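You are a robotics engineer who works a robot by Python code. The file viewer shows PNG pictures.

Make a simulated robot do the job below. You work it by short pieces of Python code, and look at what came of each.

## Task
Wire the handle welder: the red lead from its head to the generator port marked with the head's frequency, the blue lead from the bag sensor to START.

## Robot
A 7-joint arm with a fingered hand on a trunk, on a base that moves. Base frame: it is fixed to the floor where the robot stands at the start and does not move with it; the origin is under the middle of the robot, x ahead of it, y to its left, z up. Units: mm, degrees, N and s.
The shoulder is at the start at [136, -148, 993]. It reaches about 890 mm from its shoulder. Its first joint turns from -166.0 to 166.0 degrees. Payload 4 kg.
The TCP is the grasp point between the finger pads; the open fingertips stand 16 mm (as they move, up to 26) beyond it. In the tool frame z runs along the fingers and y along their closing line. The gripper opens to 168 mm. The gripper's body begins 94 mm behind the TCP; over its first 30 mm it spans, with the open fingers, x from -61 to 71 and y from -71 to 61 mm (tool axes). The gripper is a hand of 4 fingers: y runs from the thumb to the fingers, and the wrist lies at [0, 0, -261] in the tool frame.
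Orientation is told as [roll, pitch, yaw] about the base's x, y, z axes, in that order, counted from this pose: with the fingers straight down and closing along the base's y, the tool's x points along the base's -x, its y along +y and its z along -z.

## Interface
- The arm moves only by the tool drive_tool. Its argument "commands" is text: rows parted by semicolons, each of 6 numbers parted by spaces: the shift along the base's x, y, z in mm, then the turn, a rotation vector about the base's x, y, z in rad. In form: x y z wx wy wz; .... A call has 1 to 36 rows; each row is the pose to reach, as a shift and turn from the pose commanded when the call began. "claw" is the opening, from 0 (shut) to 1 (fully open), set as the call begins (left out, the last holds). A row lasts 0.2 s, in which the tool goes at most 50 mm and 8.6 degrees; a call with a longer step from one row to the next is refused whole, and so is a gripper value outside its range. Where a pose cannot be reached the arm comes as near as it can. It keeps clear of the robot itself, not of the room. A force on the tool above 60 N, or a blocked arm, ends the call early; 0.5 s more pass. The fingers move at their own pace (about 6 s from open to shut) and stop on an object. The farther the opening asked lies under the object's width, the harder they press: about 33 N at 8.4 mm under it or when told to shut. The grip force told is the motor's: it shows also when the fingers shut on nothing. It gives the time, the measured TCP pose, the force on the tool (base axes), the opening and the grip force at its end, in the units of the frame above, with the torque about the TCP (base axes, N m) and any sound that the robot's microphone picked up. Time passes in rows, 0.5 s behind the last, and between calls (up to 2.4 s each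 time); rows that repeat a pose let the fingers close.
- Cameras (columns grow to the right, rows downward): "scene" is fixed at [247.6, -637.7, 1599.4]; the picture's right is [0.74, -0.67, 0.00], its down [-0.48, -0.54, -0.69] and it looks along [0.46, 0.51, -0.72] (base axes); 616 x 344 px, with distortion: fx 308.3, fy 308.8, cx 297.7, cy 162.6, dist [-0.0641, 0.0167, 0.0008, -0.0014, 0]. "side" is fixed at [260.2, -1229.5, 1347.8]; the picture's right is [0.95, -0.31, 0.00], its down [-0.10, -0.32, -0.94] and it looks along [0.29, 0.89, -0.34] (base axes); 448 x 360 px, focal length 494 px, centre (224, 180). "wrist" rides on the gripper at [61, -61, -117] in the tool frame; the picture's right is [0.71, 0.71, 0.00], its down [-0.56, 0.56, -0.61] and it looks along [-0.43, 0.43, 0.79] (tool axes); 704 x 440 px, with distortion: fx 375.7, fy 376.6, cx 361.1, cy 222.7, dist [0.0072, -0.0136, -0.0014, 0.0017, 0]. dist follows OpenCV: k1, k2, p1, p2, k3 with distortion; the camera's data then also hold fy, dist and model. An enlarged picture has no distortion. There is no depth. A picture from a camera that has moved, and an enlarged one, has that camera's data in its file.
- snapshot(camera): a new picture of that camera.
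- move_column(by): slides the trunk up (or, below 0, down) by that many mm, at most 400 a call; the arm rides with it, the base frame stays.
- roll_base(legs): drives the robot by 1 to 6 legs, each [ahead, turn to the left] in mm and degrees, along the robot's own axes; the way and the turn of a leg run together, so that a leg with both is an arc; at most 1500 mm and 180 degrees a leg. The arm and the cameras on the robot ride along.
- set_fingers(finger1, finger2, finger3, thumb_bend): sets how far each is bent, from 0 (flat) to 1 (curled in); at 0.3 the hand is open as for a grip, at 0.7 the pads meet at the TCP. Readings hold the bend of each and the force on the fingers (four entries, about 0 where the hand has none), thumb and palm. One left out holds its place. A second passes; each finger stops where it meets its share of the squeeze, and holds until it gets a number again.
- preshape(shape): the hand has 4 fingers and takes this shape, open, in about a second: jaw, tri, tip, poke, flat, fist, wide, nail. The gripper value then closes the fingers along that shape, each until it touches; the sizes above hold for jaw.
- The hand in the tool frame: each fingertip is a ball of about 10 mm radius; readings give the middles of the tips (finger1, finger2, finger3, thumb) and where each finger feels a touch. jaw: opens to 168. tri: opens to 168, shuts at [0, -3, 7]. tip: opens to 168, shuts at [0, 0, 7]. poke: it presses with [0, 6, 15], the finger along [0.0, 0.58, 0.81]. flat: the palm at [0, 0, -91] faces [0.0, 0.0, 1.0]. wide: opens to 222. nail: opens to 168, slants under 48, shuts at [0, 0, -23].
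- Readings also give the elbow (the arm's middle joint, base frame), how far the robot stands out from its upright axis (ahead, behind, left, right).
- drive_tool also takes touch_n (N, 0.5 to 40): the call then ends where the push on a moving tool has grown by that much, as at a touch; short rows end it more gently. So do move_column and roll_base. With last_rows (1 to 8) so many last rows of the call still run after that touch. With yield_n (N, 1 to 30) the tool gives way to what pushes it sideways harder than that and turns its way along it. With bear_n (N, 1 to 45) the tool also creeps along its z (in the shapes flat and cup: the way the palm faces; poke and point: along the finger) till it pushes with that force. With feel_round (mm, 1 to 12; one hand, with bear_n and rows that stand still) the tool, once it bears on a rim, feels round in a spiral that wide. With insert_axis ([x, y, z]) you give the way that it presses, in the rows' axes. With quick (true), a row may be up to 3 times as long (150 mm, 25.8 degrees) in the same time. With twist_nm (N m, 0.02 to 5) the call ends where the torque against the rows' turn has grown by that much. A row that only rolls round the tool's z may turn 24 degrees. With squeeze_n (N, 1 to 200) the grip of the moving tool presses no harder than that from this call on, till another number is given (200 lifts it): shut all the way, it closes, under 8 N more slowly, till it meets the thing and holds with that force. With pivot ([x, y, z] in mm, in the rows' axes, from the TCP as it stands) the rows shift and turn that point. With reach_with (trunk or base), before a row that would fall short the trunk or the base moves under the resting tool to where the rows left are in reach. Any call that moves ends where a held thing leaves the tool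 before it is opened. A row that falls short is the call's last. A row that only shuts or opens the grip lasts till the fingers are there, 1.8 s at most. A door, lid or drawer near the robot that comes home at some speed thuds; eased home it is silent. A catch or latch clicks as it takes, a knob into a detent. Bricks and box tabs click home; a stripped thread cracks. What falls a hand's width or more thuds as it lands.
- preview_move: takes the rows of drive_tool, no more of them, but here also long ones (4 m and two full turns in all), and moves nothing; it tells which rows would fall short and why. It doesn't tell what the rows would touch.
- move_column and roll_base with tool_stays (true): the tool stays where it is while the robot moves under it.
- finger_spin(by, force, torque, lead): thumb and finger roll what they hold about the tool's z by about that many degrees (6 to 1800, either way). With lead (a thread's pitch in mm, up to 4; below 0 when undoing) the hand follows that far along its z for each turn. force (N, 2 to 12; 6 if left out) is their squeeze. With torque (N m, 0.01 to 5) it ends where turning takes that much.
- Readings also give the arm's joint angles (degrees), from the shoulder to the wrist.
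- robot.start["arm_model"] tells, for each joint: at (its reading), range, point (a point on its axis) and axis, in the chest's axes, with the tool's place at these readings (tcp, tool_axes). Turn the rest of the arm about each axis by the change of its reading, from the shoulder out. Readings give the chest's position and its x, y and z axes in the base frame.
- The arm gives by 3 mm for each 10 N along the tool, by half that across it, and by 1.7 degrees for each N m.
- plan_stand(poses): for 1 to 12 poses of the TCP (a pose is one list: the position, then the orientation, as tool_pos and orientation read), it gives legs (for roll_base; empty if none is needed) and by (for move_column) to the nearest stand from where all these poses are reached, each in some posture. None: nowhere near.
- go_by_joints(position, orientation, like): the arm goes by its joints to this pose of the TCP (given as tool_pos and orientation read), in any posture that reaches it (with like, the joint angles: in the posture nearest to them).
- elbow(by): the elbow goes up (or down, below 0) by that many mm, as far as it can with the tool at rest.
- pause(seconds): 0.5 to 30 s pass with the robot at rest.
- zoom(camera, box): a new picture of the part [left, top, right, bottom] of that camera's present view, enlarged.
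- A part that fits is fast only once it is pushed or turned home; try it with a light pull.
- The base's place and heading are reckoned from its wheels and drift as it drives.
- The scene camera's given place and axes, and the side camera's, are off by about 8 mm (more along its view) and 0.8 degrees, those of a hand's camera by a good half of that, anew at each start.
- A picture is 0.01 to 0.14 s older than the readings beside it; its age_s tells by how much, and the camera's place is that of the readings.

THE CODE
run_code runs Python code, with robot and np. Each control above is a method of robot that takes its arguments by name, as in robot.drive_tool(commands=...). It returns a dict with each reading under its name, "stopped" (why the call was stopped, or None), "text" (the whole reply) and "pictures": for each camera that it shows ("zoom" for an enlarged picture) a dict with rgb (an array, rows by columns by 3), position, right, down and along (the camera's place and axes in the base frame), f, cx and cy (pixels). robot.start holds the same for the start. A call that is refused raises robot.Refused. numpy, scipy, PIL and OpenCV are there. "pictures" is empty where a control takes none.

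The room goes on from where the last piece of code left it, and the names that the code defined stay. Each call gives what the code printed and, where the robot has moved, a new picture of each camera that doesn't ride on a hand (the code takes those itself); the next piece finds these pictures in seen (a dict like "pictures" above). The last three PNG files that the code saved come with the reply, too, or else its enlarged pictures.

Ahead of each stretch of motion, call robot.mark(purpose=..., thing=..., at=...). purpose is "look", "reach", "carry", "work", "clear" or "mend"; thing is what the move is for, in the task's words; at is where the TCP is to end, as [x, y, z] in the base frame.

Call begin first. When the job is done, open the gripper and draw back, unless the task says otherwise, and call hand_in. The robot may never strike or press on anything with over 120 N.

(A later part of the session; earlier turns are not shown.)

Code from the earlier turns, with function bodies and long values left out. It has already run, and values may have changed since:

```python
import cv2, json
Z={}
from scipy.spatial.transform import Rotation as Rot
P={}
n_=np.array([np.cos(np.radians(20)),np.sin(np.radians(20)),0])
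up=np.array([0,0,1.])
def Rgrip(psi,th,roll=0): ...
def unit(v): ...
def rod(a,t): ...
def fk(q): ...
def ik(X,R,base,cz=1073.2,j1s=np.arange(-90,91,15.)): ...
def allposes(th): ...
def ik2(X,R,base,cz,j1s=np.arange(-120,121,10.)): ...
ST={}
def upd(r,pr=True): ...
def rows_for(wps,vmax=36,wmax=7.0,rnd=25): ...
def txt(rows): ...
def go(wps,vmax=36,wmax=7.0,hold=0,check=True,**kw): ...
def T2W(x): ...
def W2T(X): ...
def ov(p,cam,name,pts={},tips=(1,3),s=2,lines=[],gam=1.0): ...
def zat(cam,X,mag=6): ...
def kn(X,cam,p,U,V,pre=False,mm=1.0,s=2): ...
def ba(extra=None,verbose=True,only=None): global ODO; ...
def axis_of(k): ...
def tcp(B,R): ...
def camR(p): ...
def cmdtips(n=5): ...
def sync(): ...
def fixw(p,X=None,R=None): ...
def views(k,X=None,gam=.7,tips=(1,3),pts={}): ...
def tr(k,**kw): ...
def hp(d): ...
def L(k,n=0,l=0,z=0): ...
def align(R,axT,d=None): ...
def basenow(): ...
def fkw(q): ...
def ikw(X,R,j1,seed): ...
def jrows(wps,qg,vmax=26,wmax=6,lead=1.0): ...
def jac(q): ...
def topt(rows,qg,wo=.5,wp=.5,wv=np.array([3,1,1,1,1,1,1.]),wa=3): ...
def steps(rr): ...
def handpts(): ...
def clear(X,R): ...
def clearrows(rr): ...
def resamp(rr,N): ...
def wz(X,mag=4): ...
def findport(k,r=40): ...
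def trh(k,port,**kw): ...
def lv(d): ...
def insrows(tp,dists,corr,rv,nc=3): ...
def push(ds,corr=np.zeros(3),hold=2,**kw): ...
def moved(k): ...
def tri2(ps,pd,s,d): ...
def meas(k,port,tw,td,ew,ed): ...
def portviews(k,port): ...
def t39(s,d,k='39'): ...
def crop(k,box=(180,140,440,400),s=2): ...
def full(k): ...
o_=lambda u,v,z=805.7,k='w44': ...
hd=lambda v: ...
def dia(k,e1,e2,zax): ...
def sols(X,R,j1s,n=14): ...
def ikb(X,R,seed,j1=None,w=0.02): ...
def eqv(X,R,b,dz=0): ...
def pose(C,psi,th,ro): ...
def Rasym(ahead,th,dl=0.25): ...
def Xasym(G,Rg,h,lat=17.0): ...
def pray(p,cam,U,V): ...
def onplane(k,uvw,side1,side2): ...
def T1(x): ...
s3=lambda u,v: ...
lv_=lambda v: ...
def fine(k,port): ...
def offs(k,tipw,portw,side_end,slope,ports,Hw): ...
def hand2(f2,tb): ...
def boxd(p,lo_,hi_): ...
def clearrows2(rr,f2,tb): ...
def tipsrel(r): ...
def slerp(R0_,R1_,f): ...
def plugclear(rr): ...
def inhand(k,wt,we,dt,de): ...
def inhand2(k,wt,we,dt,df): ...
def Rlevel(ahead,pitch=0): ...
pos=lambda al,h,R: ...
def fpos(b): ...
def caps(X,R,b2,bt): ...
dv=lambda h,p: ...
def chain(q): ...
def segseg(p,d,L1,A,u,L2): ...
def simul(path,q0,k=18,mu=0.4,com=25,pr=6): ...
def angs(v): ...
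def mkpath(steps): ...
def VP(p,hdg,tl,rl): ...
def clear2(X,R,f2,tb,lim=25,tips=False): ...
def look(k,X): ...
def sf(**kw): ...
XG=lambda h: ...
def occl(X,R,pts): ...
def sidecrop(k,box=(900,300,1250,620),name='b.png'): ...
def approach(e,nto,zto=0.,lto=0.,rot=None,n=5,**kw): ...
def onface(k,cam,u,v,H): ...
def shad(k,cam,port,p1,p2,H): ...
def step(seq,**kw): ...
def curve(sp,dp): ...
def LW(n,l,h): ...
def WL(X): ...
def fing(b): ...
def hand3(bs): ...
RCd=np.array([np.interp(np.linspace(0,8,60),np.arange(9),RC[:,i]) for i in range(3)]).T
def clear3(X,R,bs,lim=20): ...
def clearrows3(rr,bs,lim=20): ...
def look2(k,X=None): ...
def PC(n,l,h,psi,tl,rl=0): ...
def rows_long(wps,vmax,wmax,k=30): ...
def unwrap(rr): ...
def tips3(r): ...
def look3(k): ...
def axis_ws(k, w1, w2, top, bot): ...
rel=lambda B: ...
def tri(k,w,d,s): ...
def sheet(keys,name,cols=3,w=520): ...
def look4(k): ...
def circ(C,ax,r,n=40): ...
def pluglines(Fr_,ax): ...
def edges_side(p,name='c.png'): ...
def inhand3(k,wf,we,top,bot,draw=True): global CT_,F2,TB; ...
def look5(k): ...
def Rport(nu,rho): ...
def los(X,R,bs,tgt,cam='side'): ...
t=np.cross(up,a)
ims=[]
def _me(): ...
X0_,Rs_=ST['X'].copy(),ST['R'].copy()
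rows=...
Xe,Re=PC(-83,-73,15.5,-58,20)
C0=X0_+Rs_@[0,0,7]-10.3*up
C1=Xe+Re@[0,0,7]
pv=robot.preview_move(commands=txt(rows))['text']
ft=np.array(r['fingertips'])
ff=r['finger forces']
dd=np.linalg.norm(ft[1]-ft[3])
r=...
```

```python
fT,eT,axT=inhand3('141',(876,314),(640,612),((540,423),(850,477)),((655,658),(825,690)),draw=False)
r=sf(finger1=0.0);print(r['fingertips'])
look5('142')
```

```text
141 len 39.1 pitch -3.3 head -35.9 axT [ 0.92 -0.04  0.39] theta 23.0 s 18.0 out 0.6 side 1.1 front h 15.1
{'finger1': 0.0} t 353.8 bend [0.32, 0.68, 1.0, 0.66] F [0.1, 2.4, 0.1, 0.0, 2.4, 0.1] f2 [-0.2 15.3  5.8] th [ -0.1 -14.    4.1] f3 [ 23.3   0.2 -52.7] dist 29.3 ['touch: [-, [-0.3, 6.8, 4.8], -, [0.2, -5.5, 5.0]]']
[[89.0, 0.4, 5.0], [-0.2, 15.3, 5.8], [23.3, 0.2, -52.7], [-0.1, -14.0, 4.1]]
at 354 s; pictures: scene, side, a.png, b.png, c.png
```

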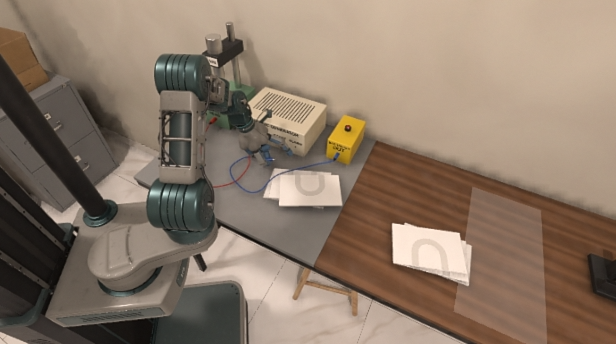

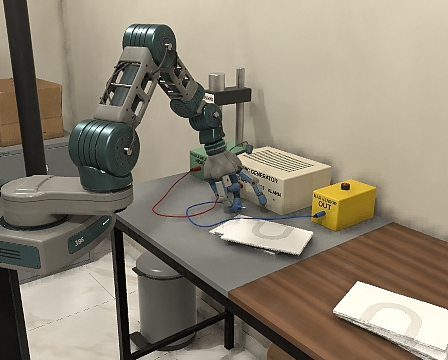

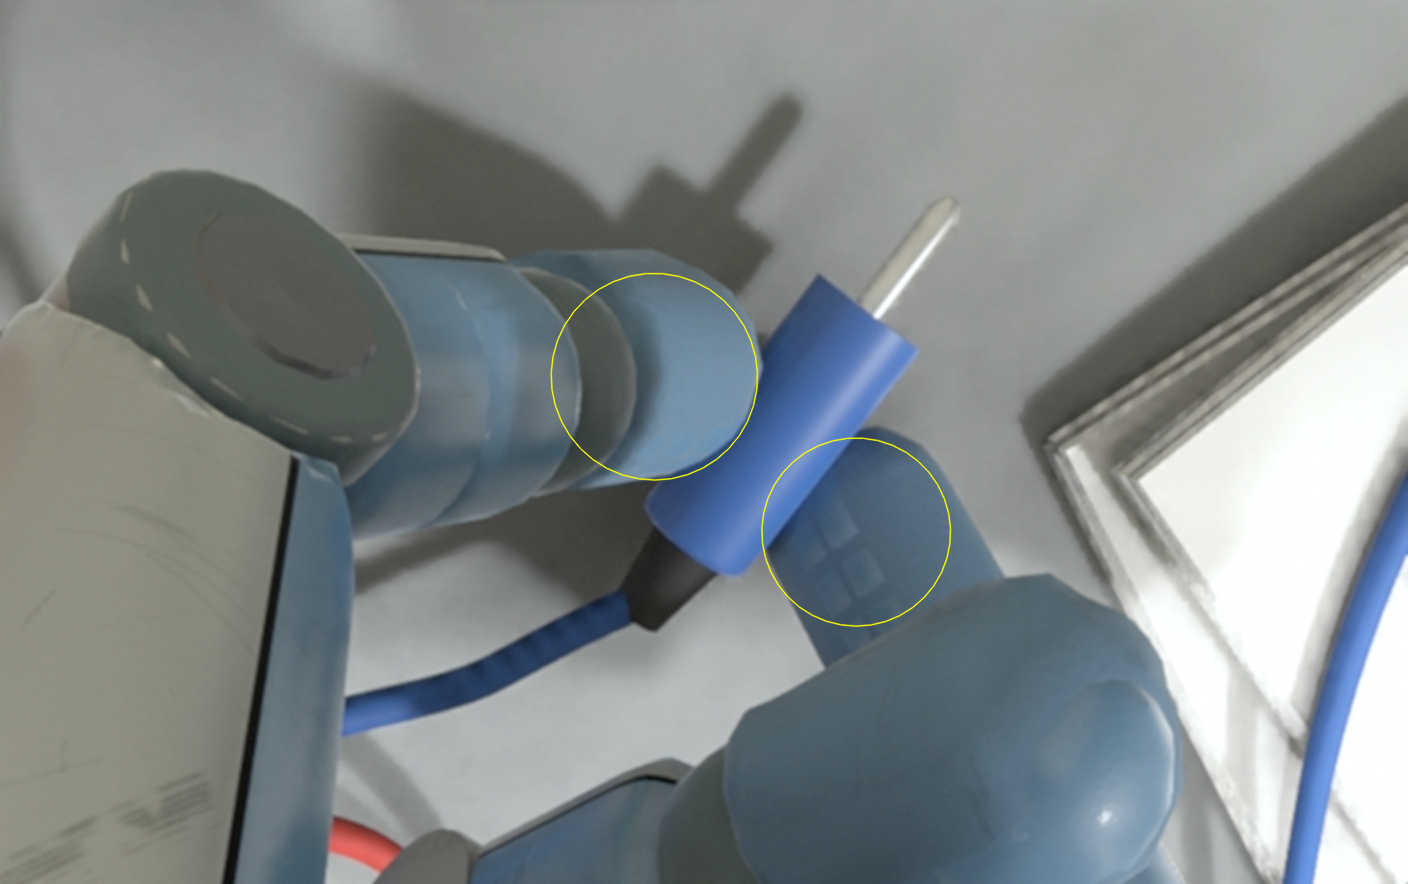

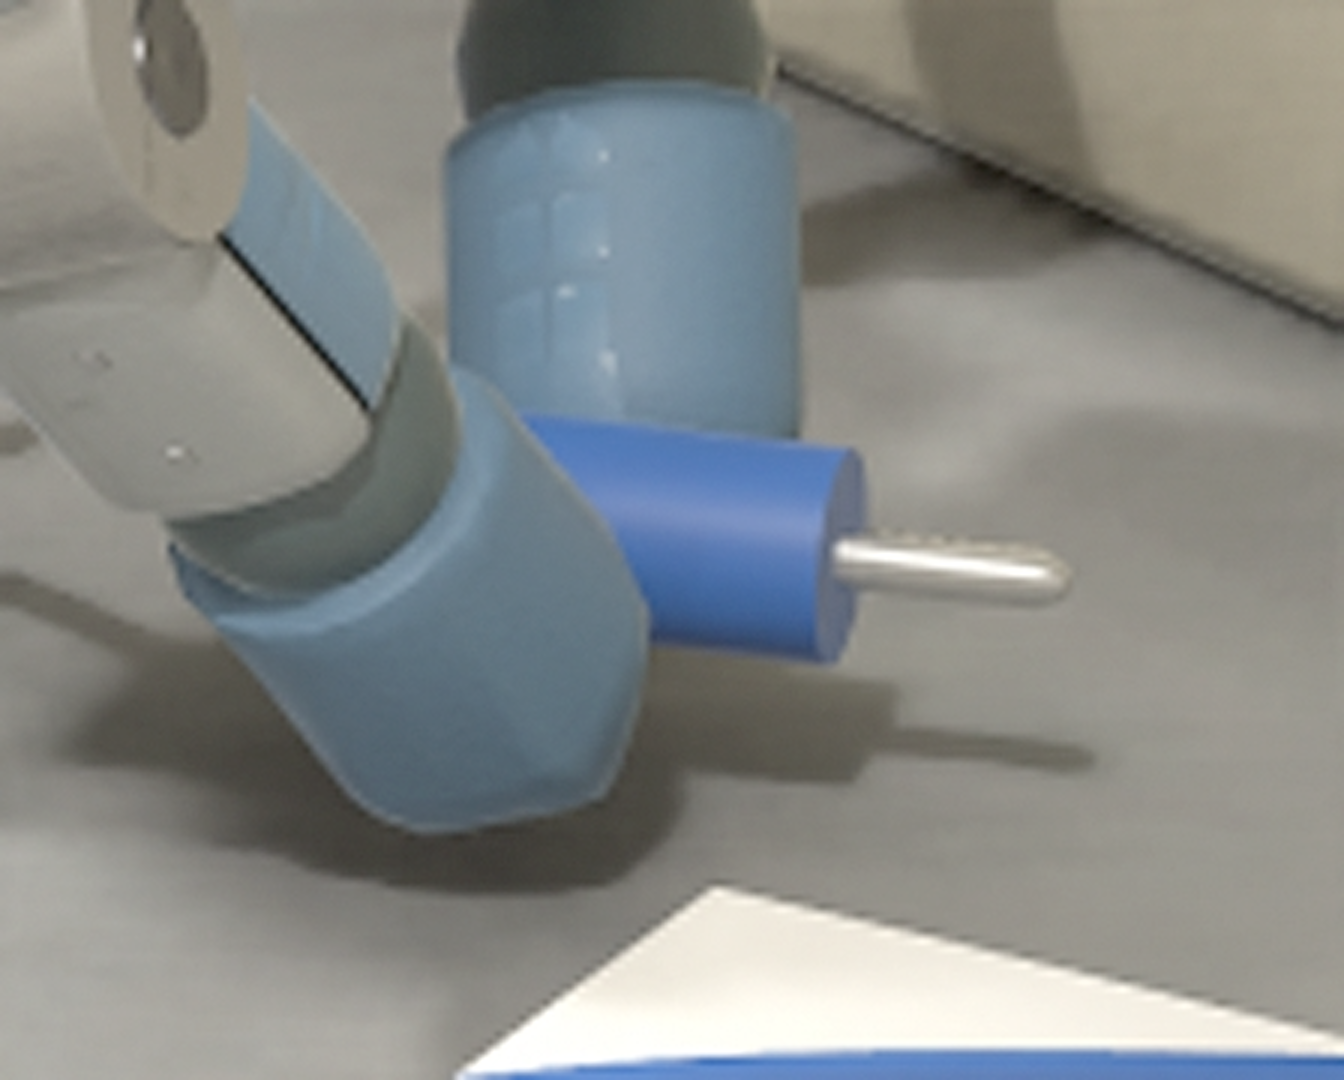

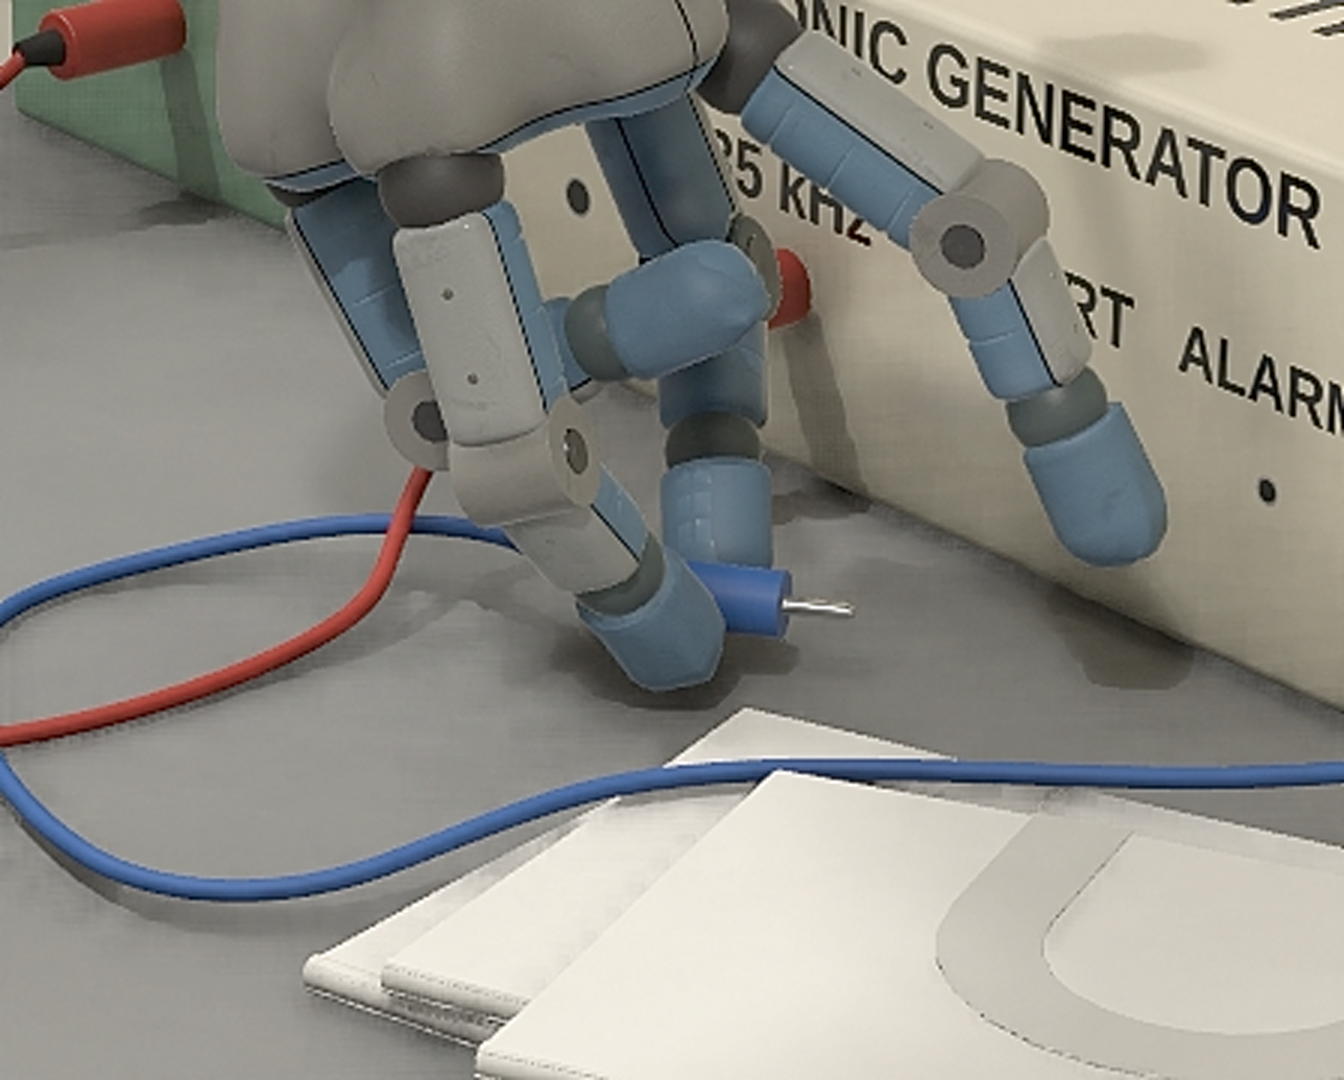

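```python
rs=robot.snapshot(camera='wrist');print(rs['text'])
look5('143')
```

```text
taken
at 354 s; pictures: a.png, b.png, c.png
```

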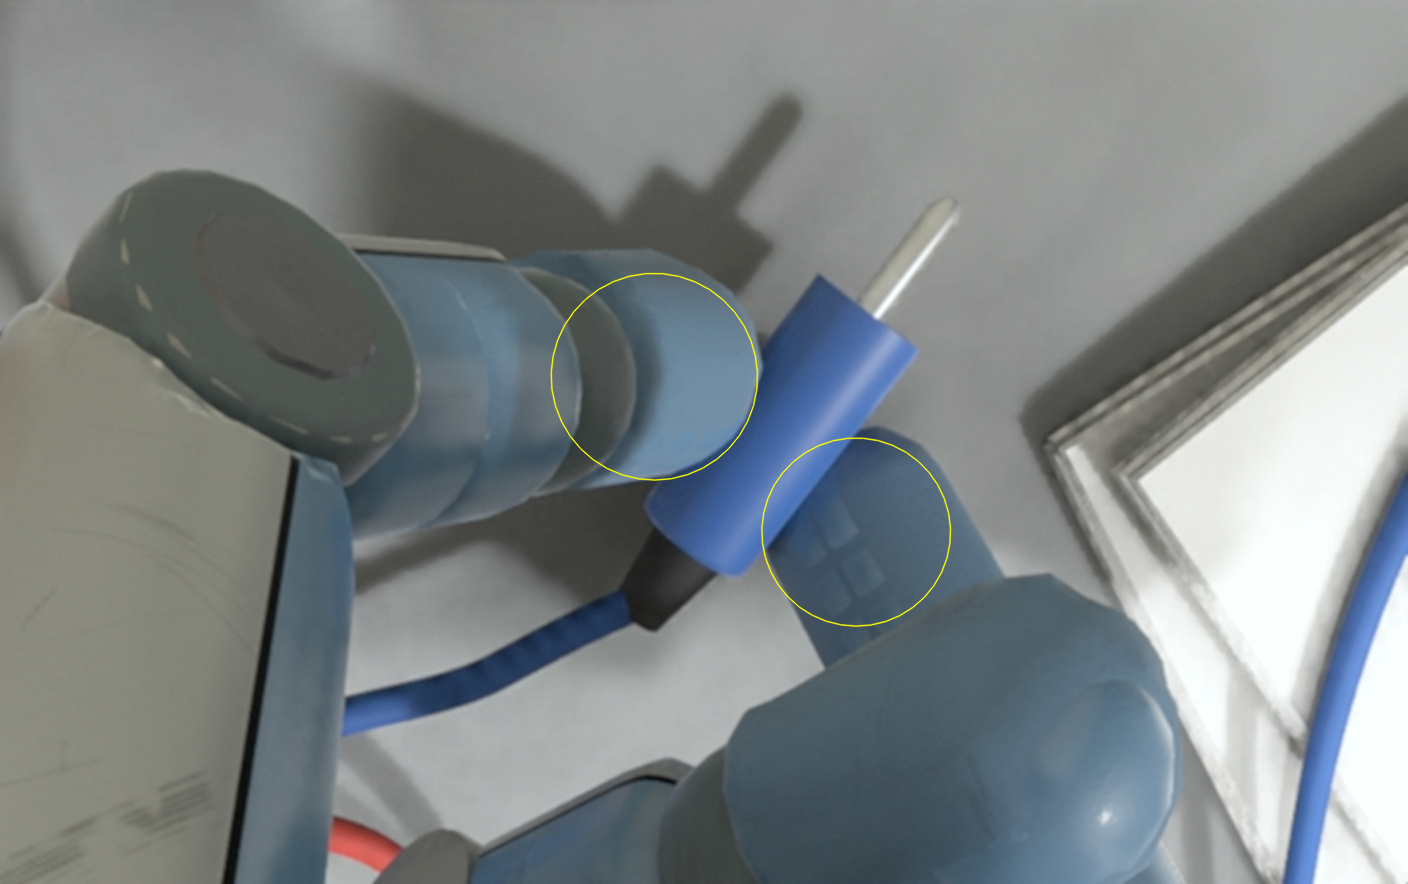

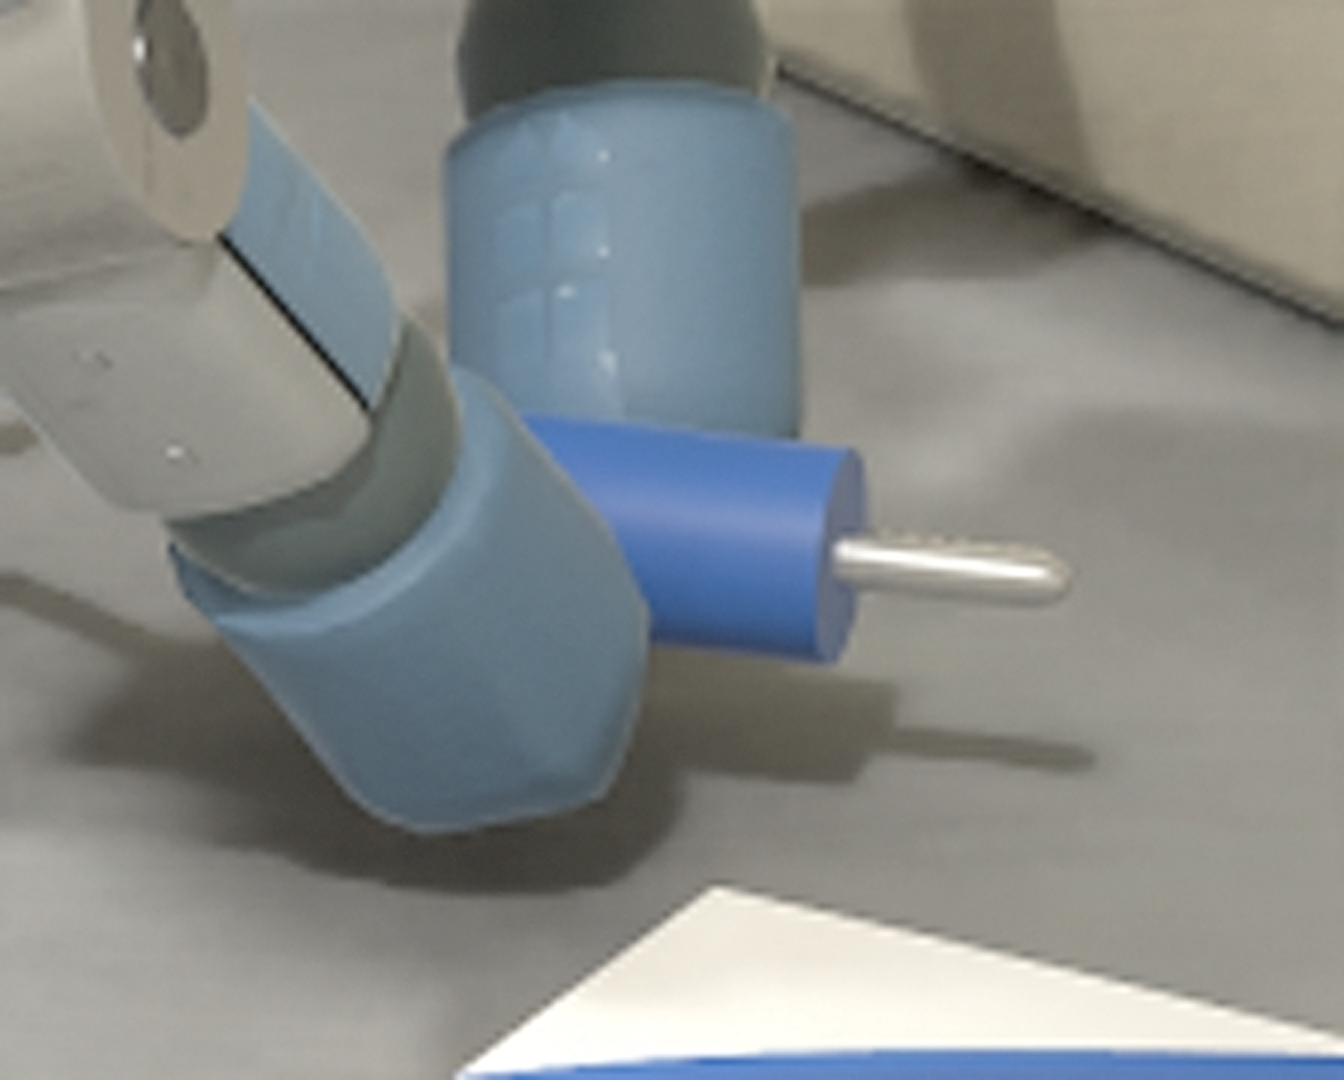

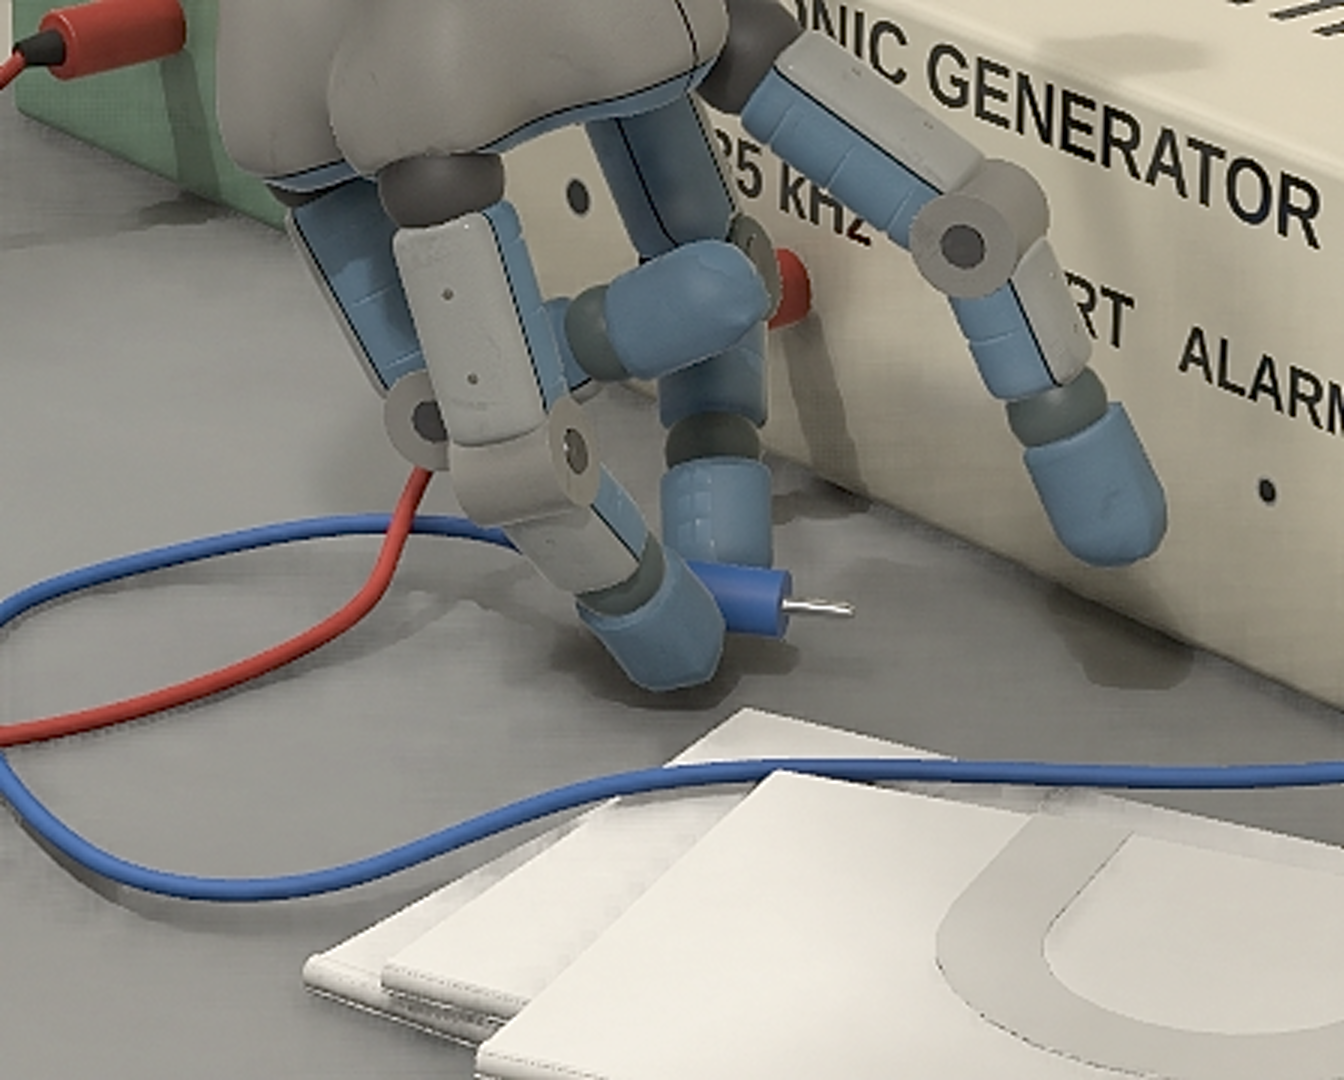

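```python
fT,eT,axT=inhand3('143',(868,311),(638,613),((525,414),(845,449)),((650,643),(825,665)),draw=False);tipT=fT+14*axT
print(np.round(np.array([WL(p) for p in RCd[::max(1,len(RCd)//16)]])))
for (nn,ll,ps) in ((-80,-76,-50),(-76,-76,-40),(-72,-74,-30),(-68,-72,-20)):
    for tl in (50,55,60):
        X_,R_=PC(nn,ll,12.6,ps,tl);print(nn,ll,ps,tl,clear3(X_,R_,(.32,.68,1,.68),lim=15),clear3(X_,R_,(.1,.68,1,.68),lim=99)['gen'])
for rl in (0,-8):
    for nu in (10,13,16,19):
        d_=n_*np.cos(np.radians(nu))+up*np.sin(np.radians(nu));Ri=align(Rgrip(20,20+nu,rl),axT,d_);Xi=P['start']+2*n_-Ri@tipT
        print(rl,nu,clear3(Xi,Ri,(0,.68,1,.68)))
```

```text
143 len 39.2 pitch -0.6 head -33.5 axT [ 0.93 -0.09  0.35] theta 20.3 s 18.3 out 0.9 side 1.1 front h 16.2
[[ -40.   -0.   40.]
 [ -46.    3.   41.]
 [ -51.    7.   41.]
 [ -57.    7.   41.]
 [ -64.    5.   39.]
 [ -71.    3.   36.]
 [ -78.   -1.   33.]
 [ -84.   -6.   29.]
 [ -91.  -11.   24.]
 [ -97.  -16.   19.]
 [-103.  -21.   14.]
 [-109.  -24.   10.]
 [-114.  -28.    6.]
 [-123.  -31.    5.]
 [-133.  -34.    4.]
 [-144.  -37.    4.]
 [-156.  -37.    3.]
 [-168.  -37.    3.]
 [-181.  -35.    3.]
 [-195.  -32.    2.]]
-80 -76 -50 50 {'table': (5.6, 'f2'), 'redplug': (13.2, 'th'), 'redcord': (-0.2, 'f3')} (29.6, 'f1tip')
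-80 -76 -50 55 {'table': (2.1, 'f3'), 'redplug': (13.6, 'th'), 'redcord': (-4.9, 'f3')} (35.6, 'f1tip')
-80 -76 -50 60 {'table': (-3.2, 'f3'), 'redplug': (14.5, 'th'), 'redcord': (-10.1, 'f3')} (42.2, 'f1tip')
-76 -76 -40 50 {'bags': (11.3, 'f2'), 'table': (5.6, 'f2'), 'redcord': (0.4, 'thhub')} (17.8, 'f1tip')
-76 -76 -40 55 {'bags': (11.5, 'f2'), 'table': (2.1, 'f3'), 'redcord': (-2.7, 'f3')} (25.1, 'f1tip')
-76 -76 -40 60 {'bags': (11.8, 'f2'), 'table': (-3.2, 'f3'), 'redcord': (-6.4, 'f3')} (32.9, 'f1tip')
-72 -74 -30 50 {'gen': (12.0, 'f1tip'), 'bags': (8.8, 'f2'), 'table': (5.6, 'f2'), 'redcord': (0.5, 'thhub')} (7.5, 'f1tip')
-72 -74 -30 55 {'bags': (8.5, 'f2'), 'table': (2.1, 'f3'), 'redcord': (-2.7, 'th')} (15.9, 'f1tip')
-72 -74 -30 60 {'bags': (8.4, 'f2'), 'table': (-3.2, 'f3'), 'redcord': (-6.1, 'th')} (24.8, 'f1tip')
-68 -72 -20 50 {'gen': (3.8, 'f1tip'), 'bags': (7.1, 'f2'), 'table': (5.6, 'f2'), 'redcord': (0.2, 'thhub')} (-1.1, 'f1tip')
-68 -72 -20 55 {'gen': (9.6, 'f1tip'), 'bags': (5.7, 'f2'), 'table': (2.1, 'f3'), 'redcord': (-1.1, 'th')} (8.2, 'f1tip')
-68 -72 -20 60 {'bags': (4.5, 'f2'), 'table': (-3.2, 'f3'), 'redcord': (-3.9, 'th')} (17.9, 'f1tip')
0 10 {'gen': (-3.9, 'f1tip')}
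0 13 {'gen': (-0.5, 'f1tip')}
0 16 {'gen': (2.7, 'f1tip')}
0 19 {'gen': (5.6, 'f1tip')}
-8 10 {'gen': (-3.3, 'f1tip'), 'redplug': (16.0, 'th'), 'redcord': (18.6, 'thhub')}
-8 13 {'gen': (0.1, 'f1tip'), 'redplug': (14.7, 'th'), 'redcord': (16.9, 'thhub')}
-8 16 {'gen': (3.3, 'f1tip'), 'redplug': (13.6, 'th'), 'redcord': (15.5, 'thhub')}
-8 19 {'gen': (6.2, 'f1tip'), 'table': (19.6, 'th'), 'redplug': (12.6, 'th'), 'redcord': (14.3, 'thhub')}
at 354 s; pictures: none, as the robot has not moved
```

```python
wps=[PC(-81,-75,14.2,-54,38),PC(-79,-77,12.7,-49,53)]
rr=rows_for(wps,8,4.5);print(len(rr),clearrows3(rr,(.32,.68,1,.68)))
robot.mark(purpose='carry',thing='blue lead to START',at=[float(v) for v in wps[-1][0]])
r=go(wps,vmax=8,wmax=4.5);sync();look5('144')
```

```text
10 {'bags': (13.8, 'f2', 9), 'table': (4.3, 'f3', 9), 'redplug': (12.4, 'thhub', 4), 'redcord': (-2.6, 'f3', 9)}
t: 356.3 | tool_pos: [699.3, -2.6, 817.1] | orientation: [0.3, 52.9, 151.1] | wrist_force: [-0.6, 0.1, 0.9] | ft_torque: [-0.02, 0.01, 0.0] | opening: 103.1 | grasp_force: 7.1 | bend: [0.12, 0.67, 1.0, 0.69] | finger forces: [0.0, 7.3, 0.1, 0.0, 7.3, 0.0] | fingertips: [[116.3, -0.1, -7.6], [-0.5, 14.1, 7.5], [23.3, 0.2, -52.7], [0.2, -12.3, 8.1]] | touch: [-, [0.3, 6.9, 7.8], -, [0.2, -6.3, 8.6]] | joint angles: [-18.7, -84.4, 49.5, 116.3, 54.8, 14.1, 172.4] | joints allow a turn about the tool's z of: [40.0, -350.0] | robot x, y, heading: [132.4, -90.2, -35.1] | chest position: [132.4, -91.5, 1069.9] | stops so far: 1
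at 356 s; pictures: scene, side, a.png, b.png, c.png
```

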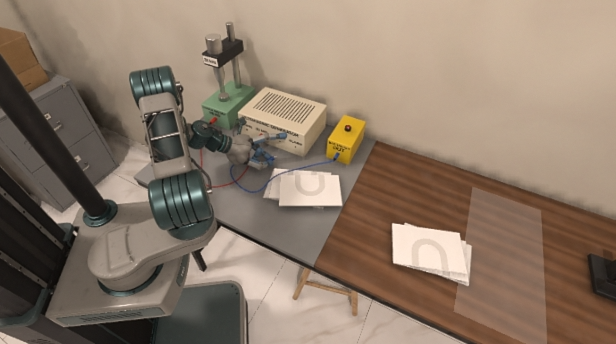

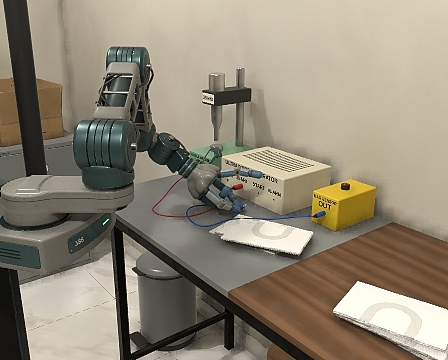

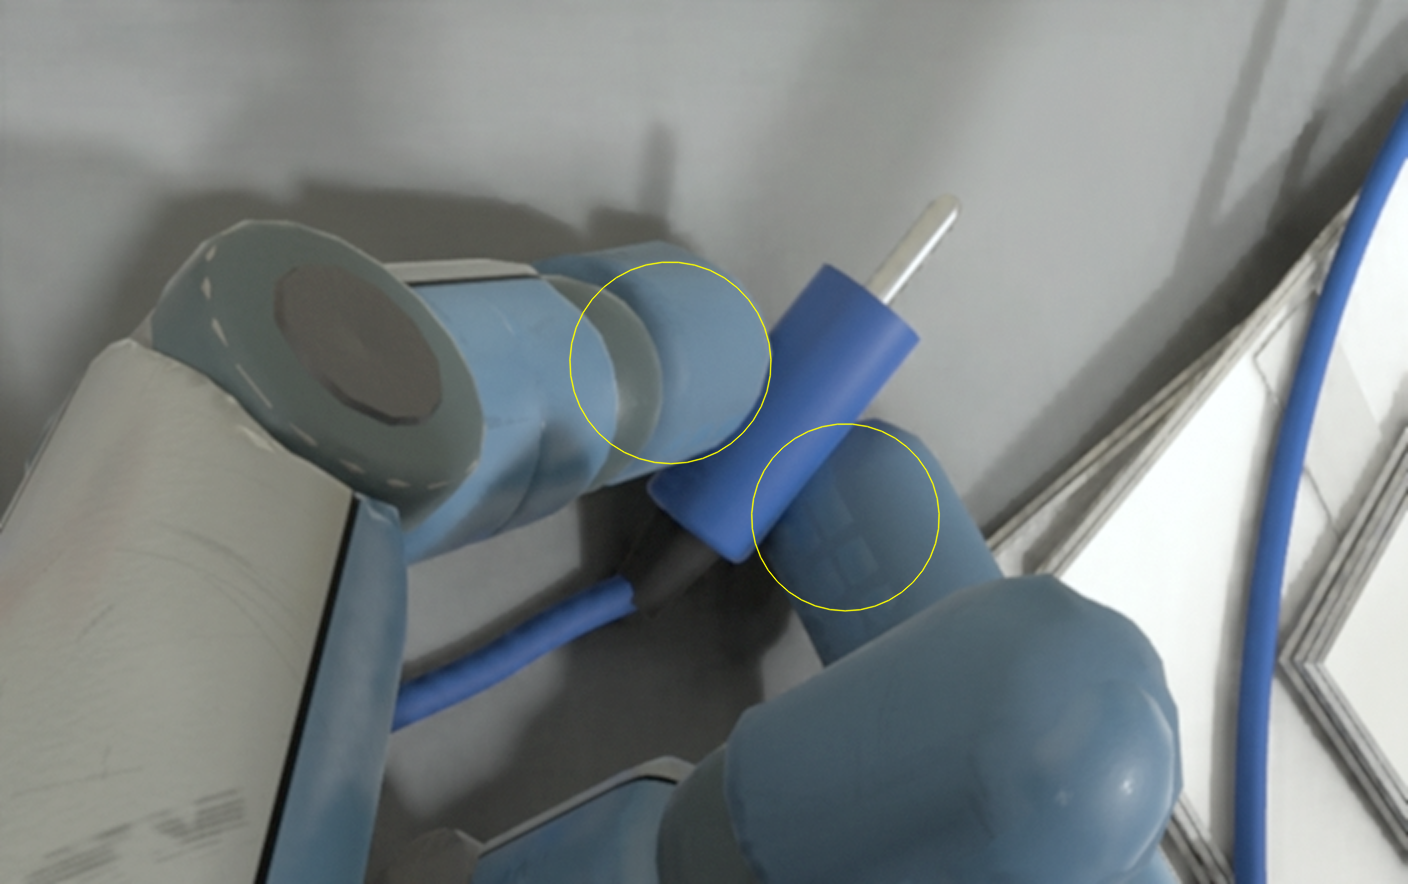

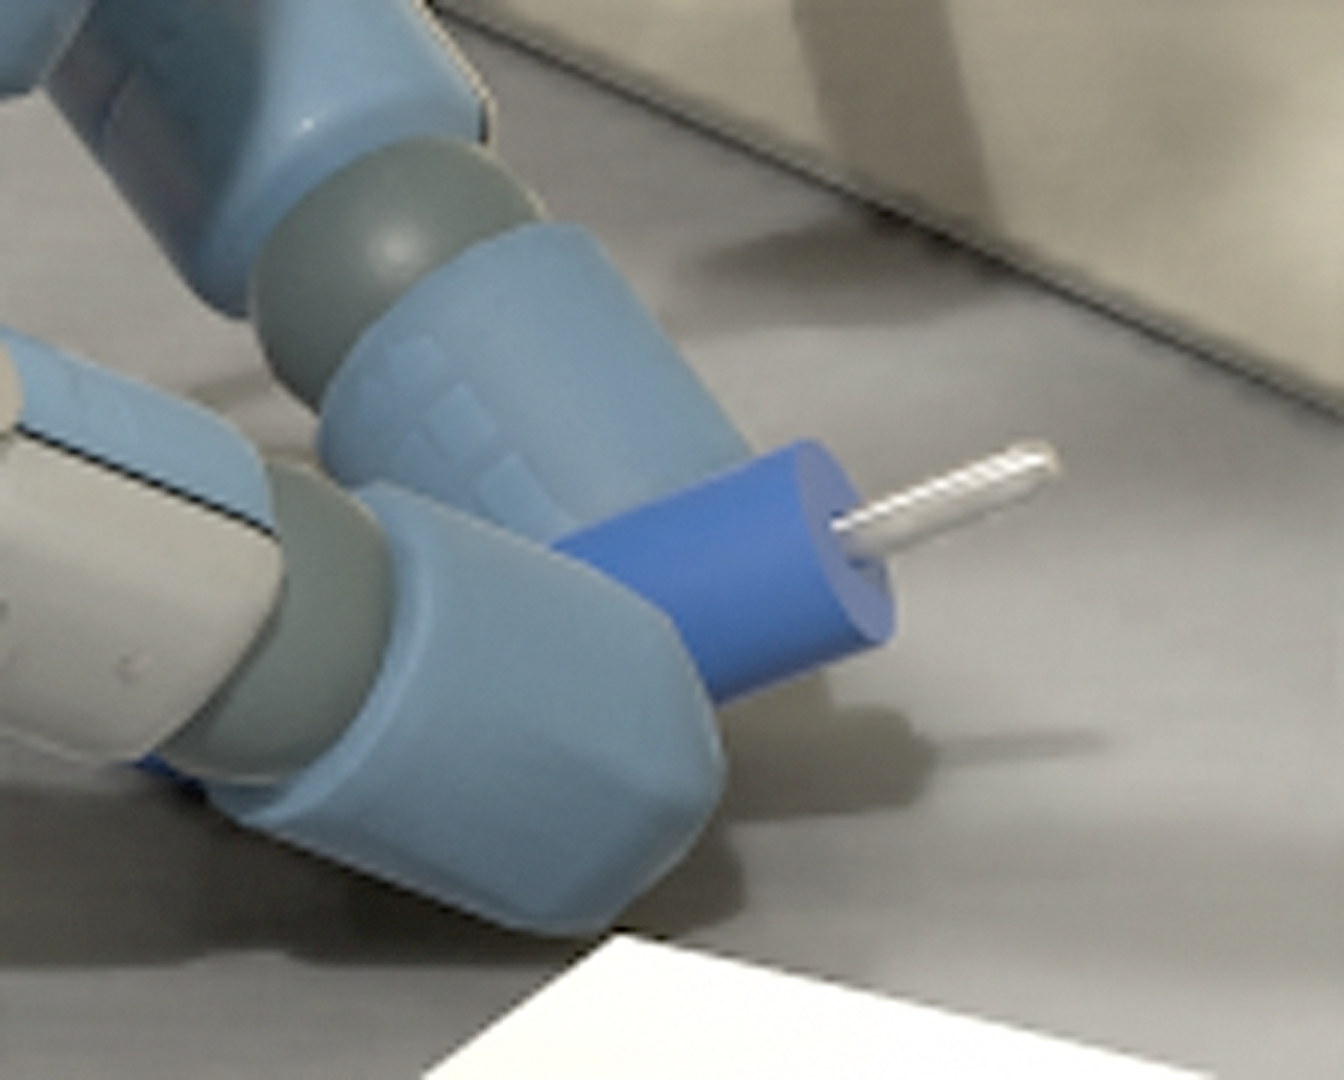

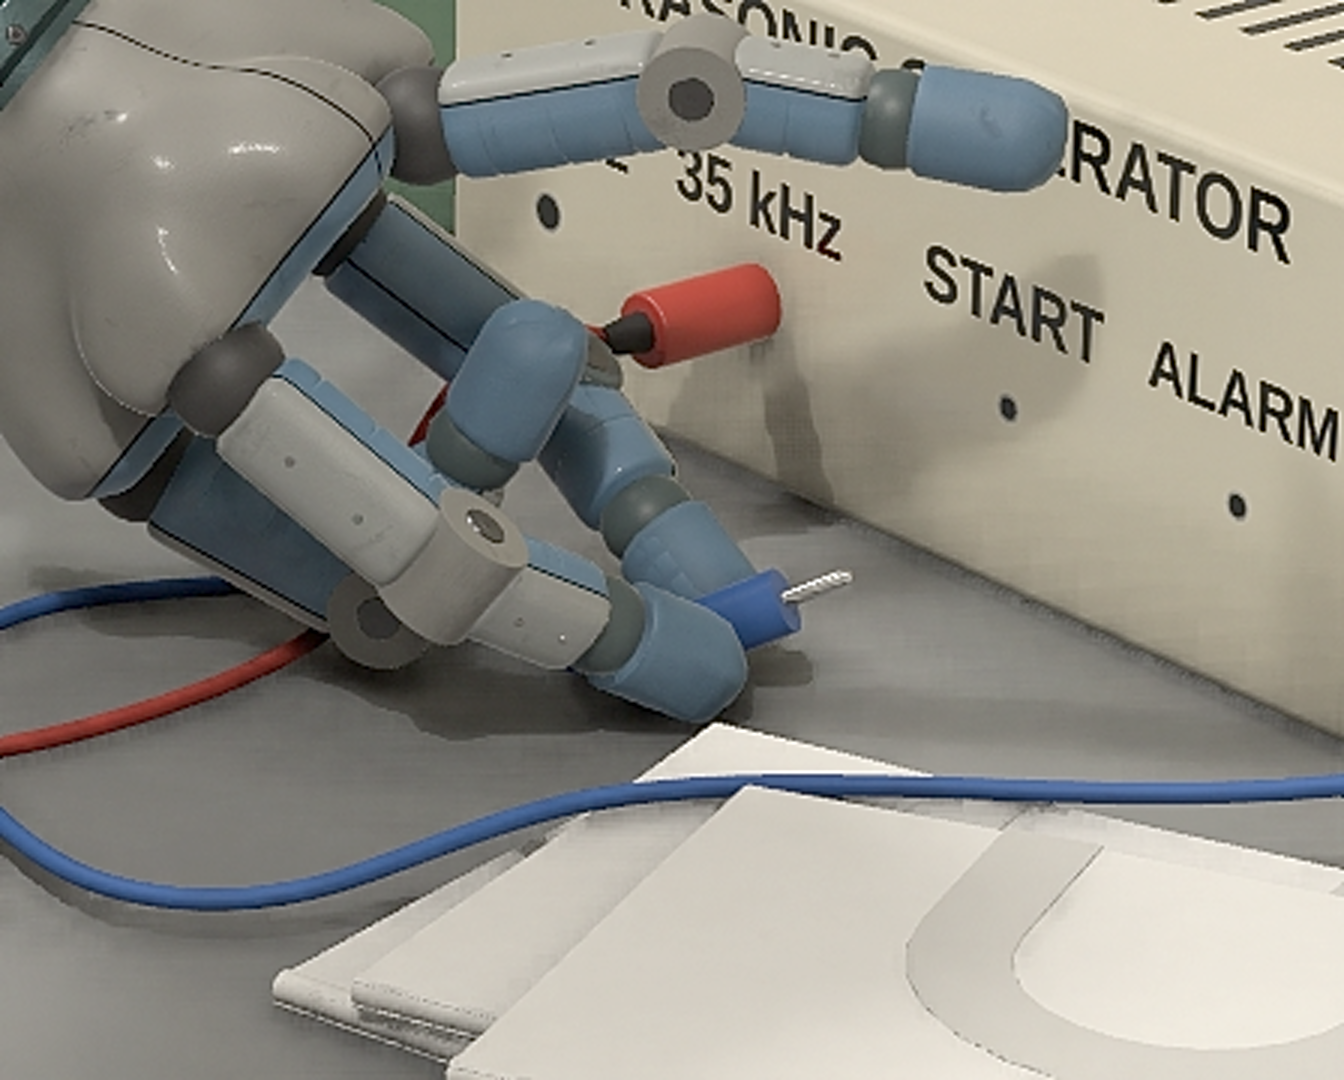

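```python
fT,eT,axT=inhand3('144',(873,301),(636,595),((556,547),(800,440)),((720,708),(880,643)),draw=False)
r=sf(finger1=0.0);print(r['fingertips'])
look5('145')
```

```text
144 len 39.2 pitch 27.9 head -27.9 axT [ 0.91 -0.02  0.42] theta 25.0 s 18.6 out 0.9 side 0.8 front h 20.3
{'finger1': 0.0} t 357.4 bend [0.05, 0.67, 1.0, 0.69] F [0.1, 4.2, 0.1, 0.0, 4.5, 0.0] f2 [-0.7 16.3  8.2] th [ -0.3 -11.4   7.2] f3 [ 23.3   0.2 -52.7] dist 27.7 ['touch: [-, [0.4, 7.5, 8.1], -, [0.1, -4.3, 7.4]]']
[[124.5, 0.0, -13.1], [-0.7, 16.3, 8.2], [23.3, 0.2, -52.7], [-0.3, -11.4, 7.2]]
at 358 s; pictures: scene, side, a.png, b.png, c.png
```

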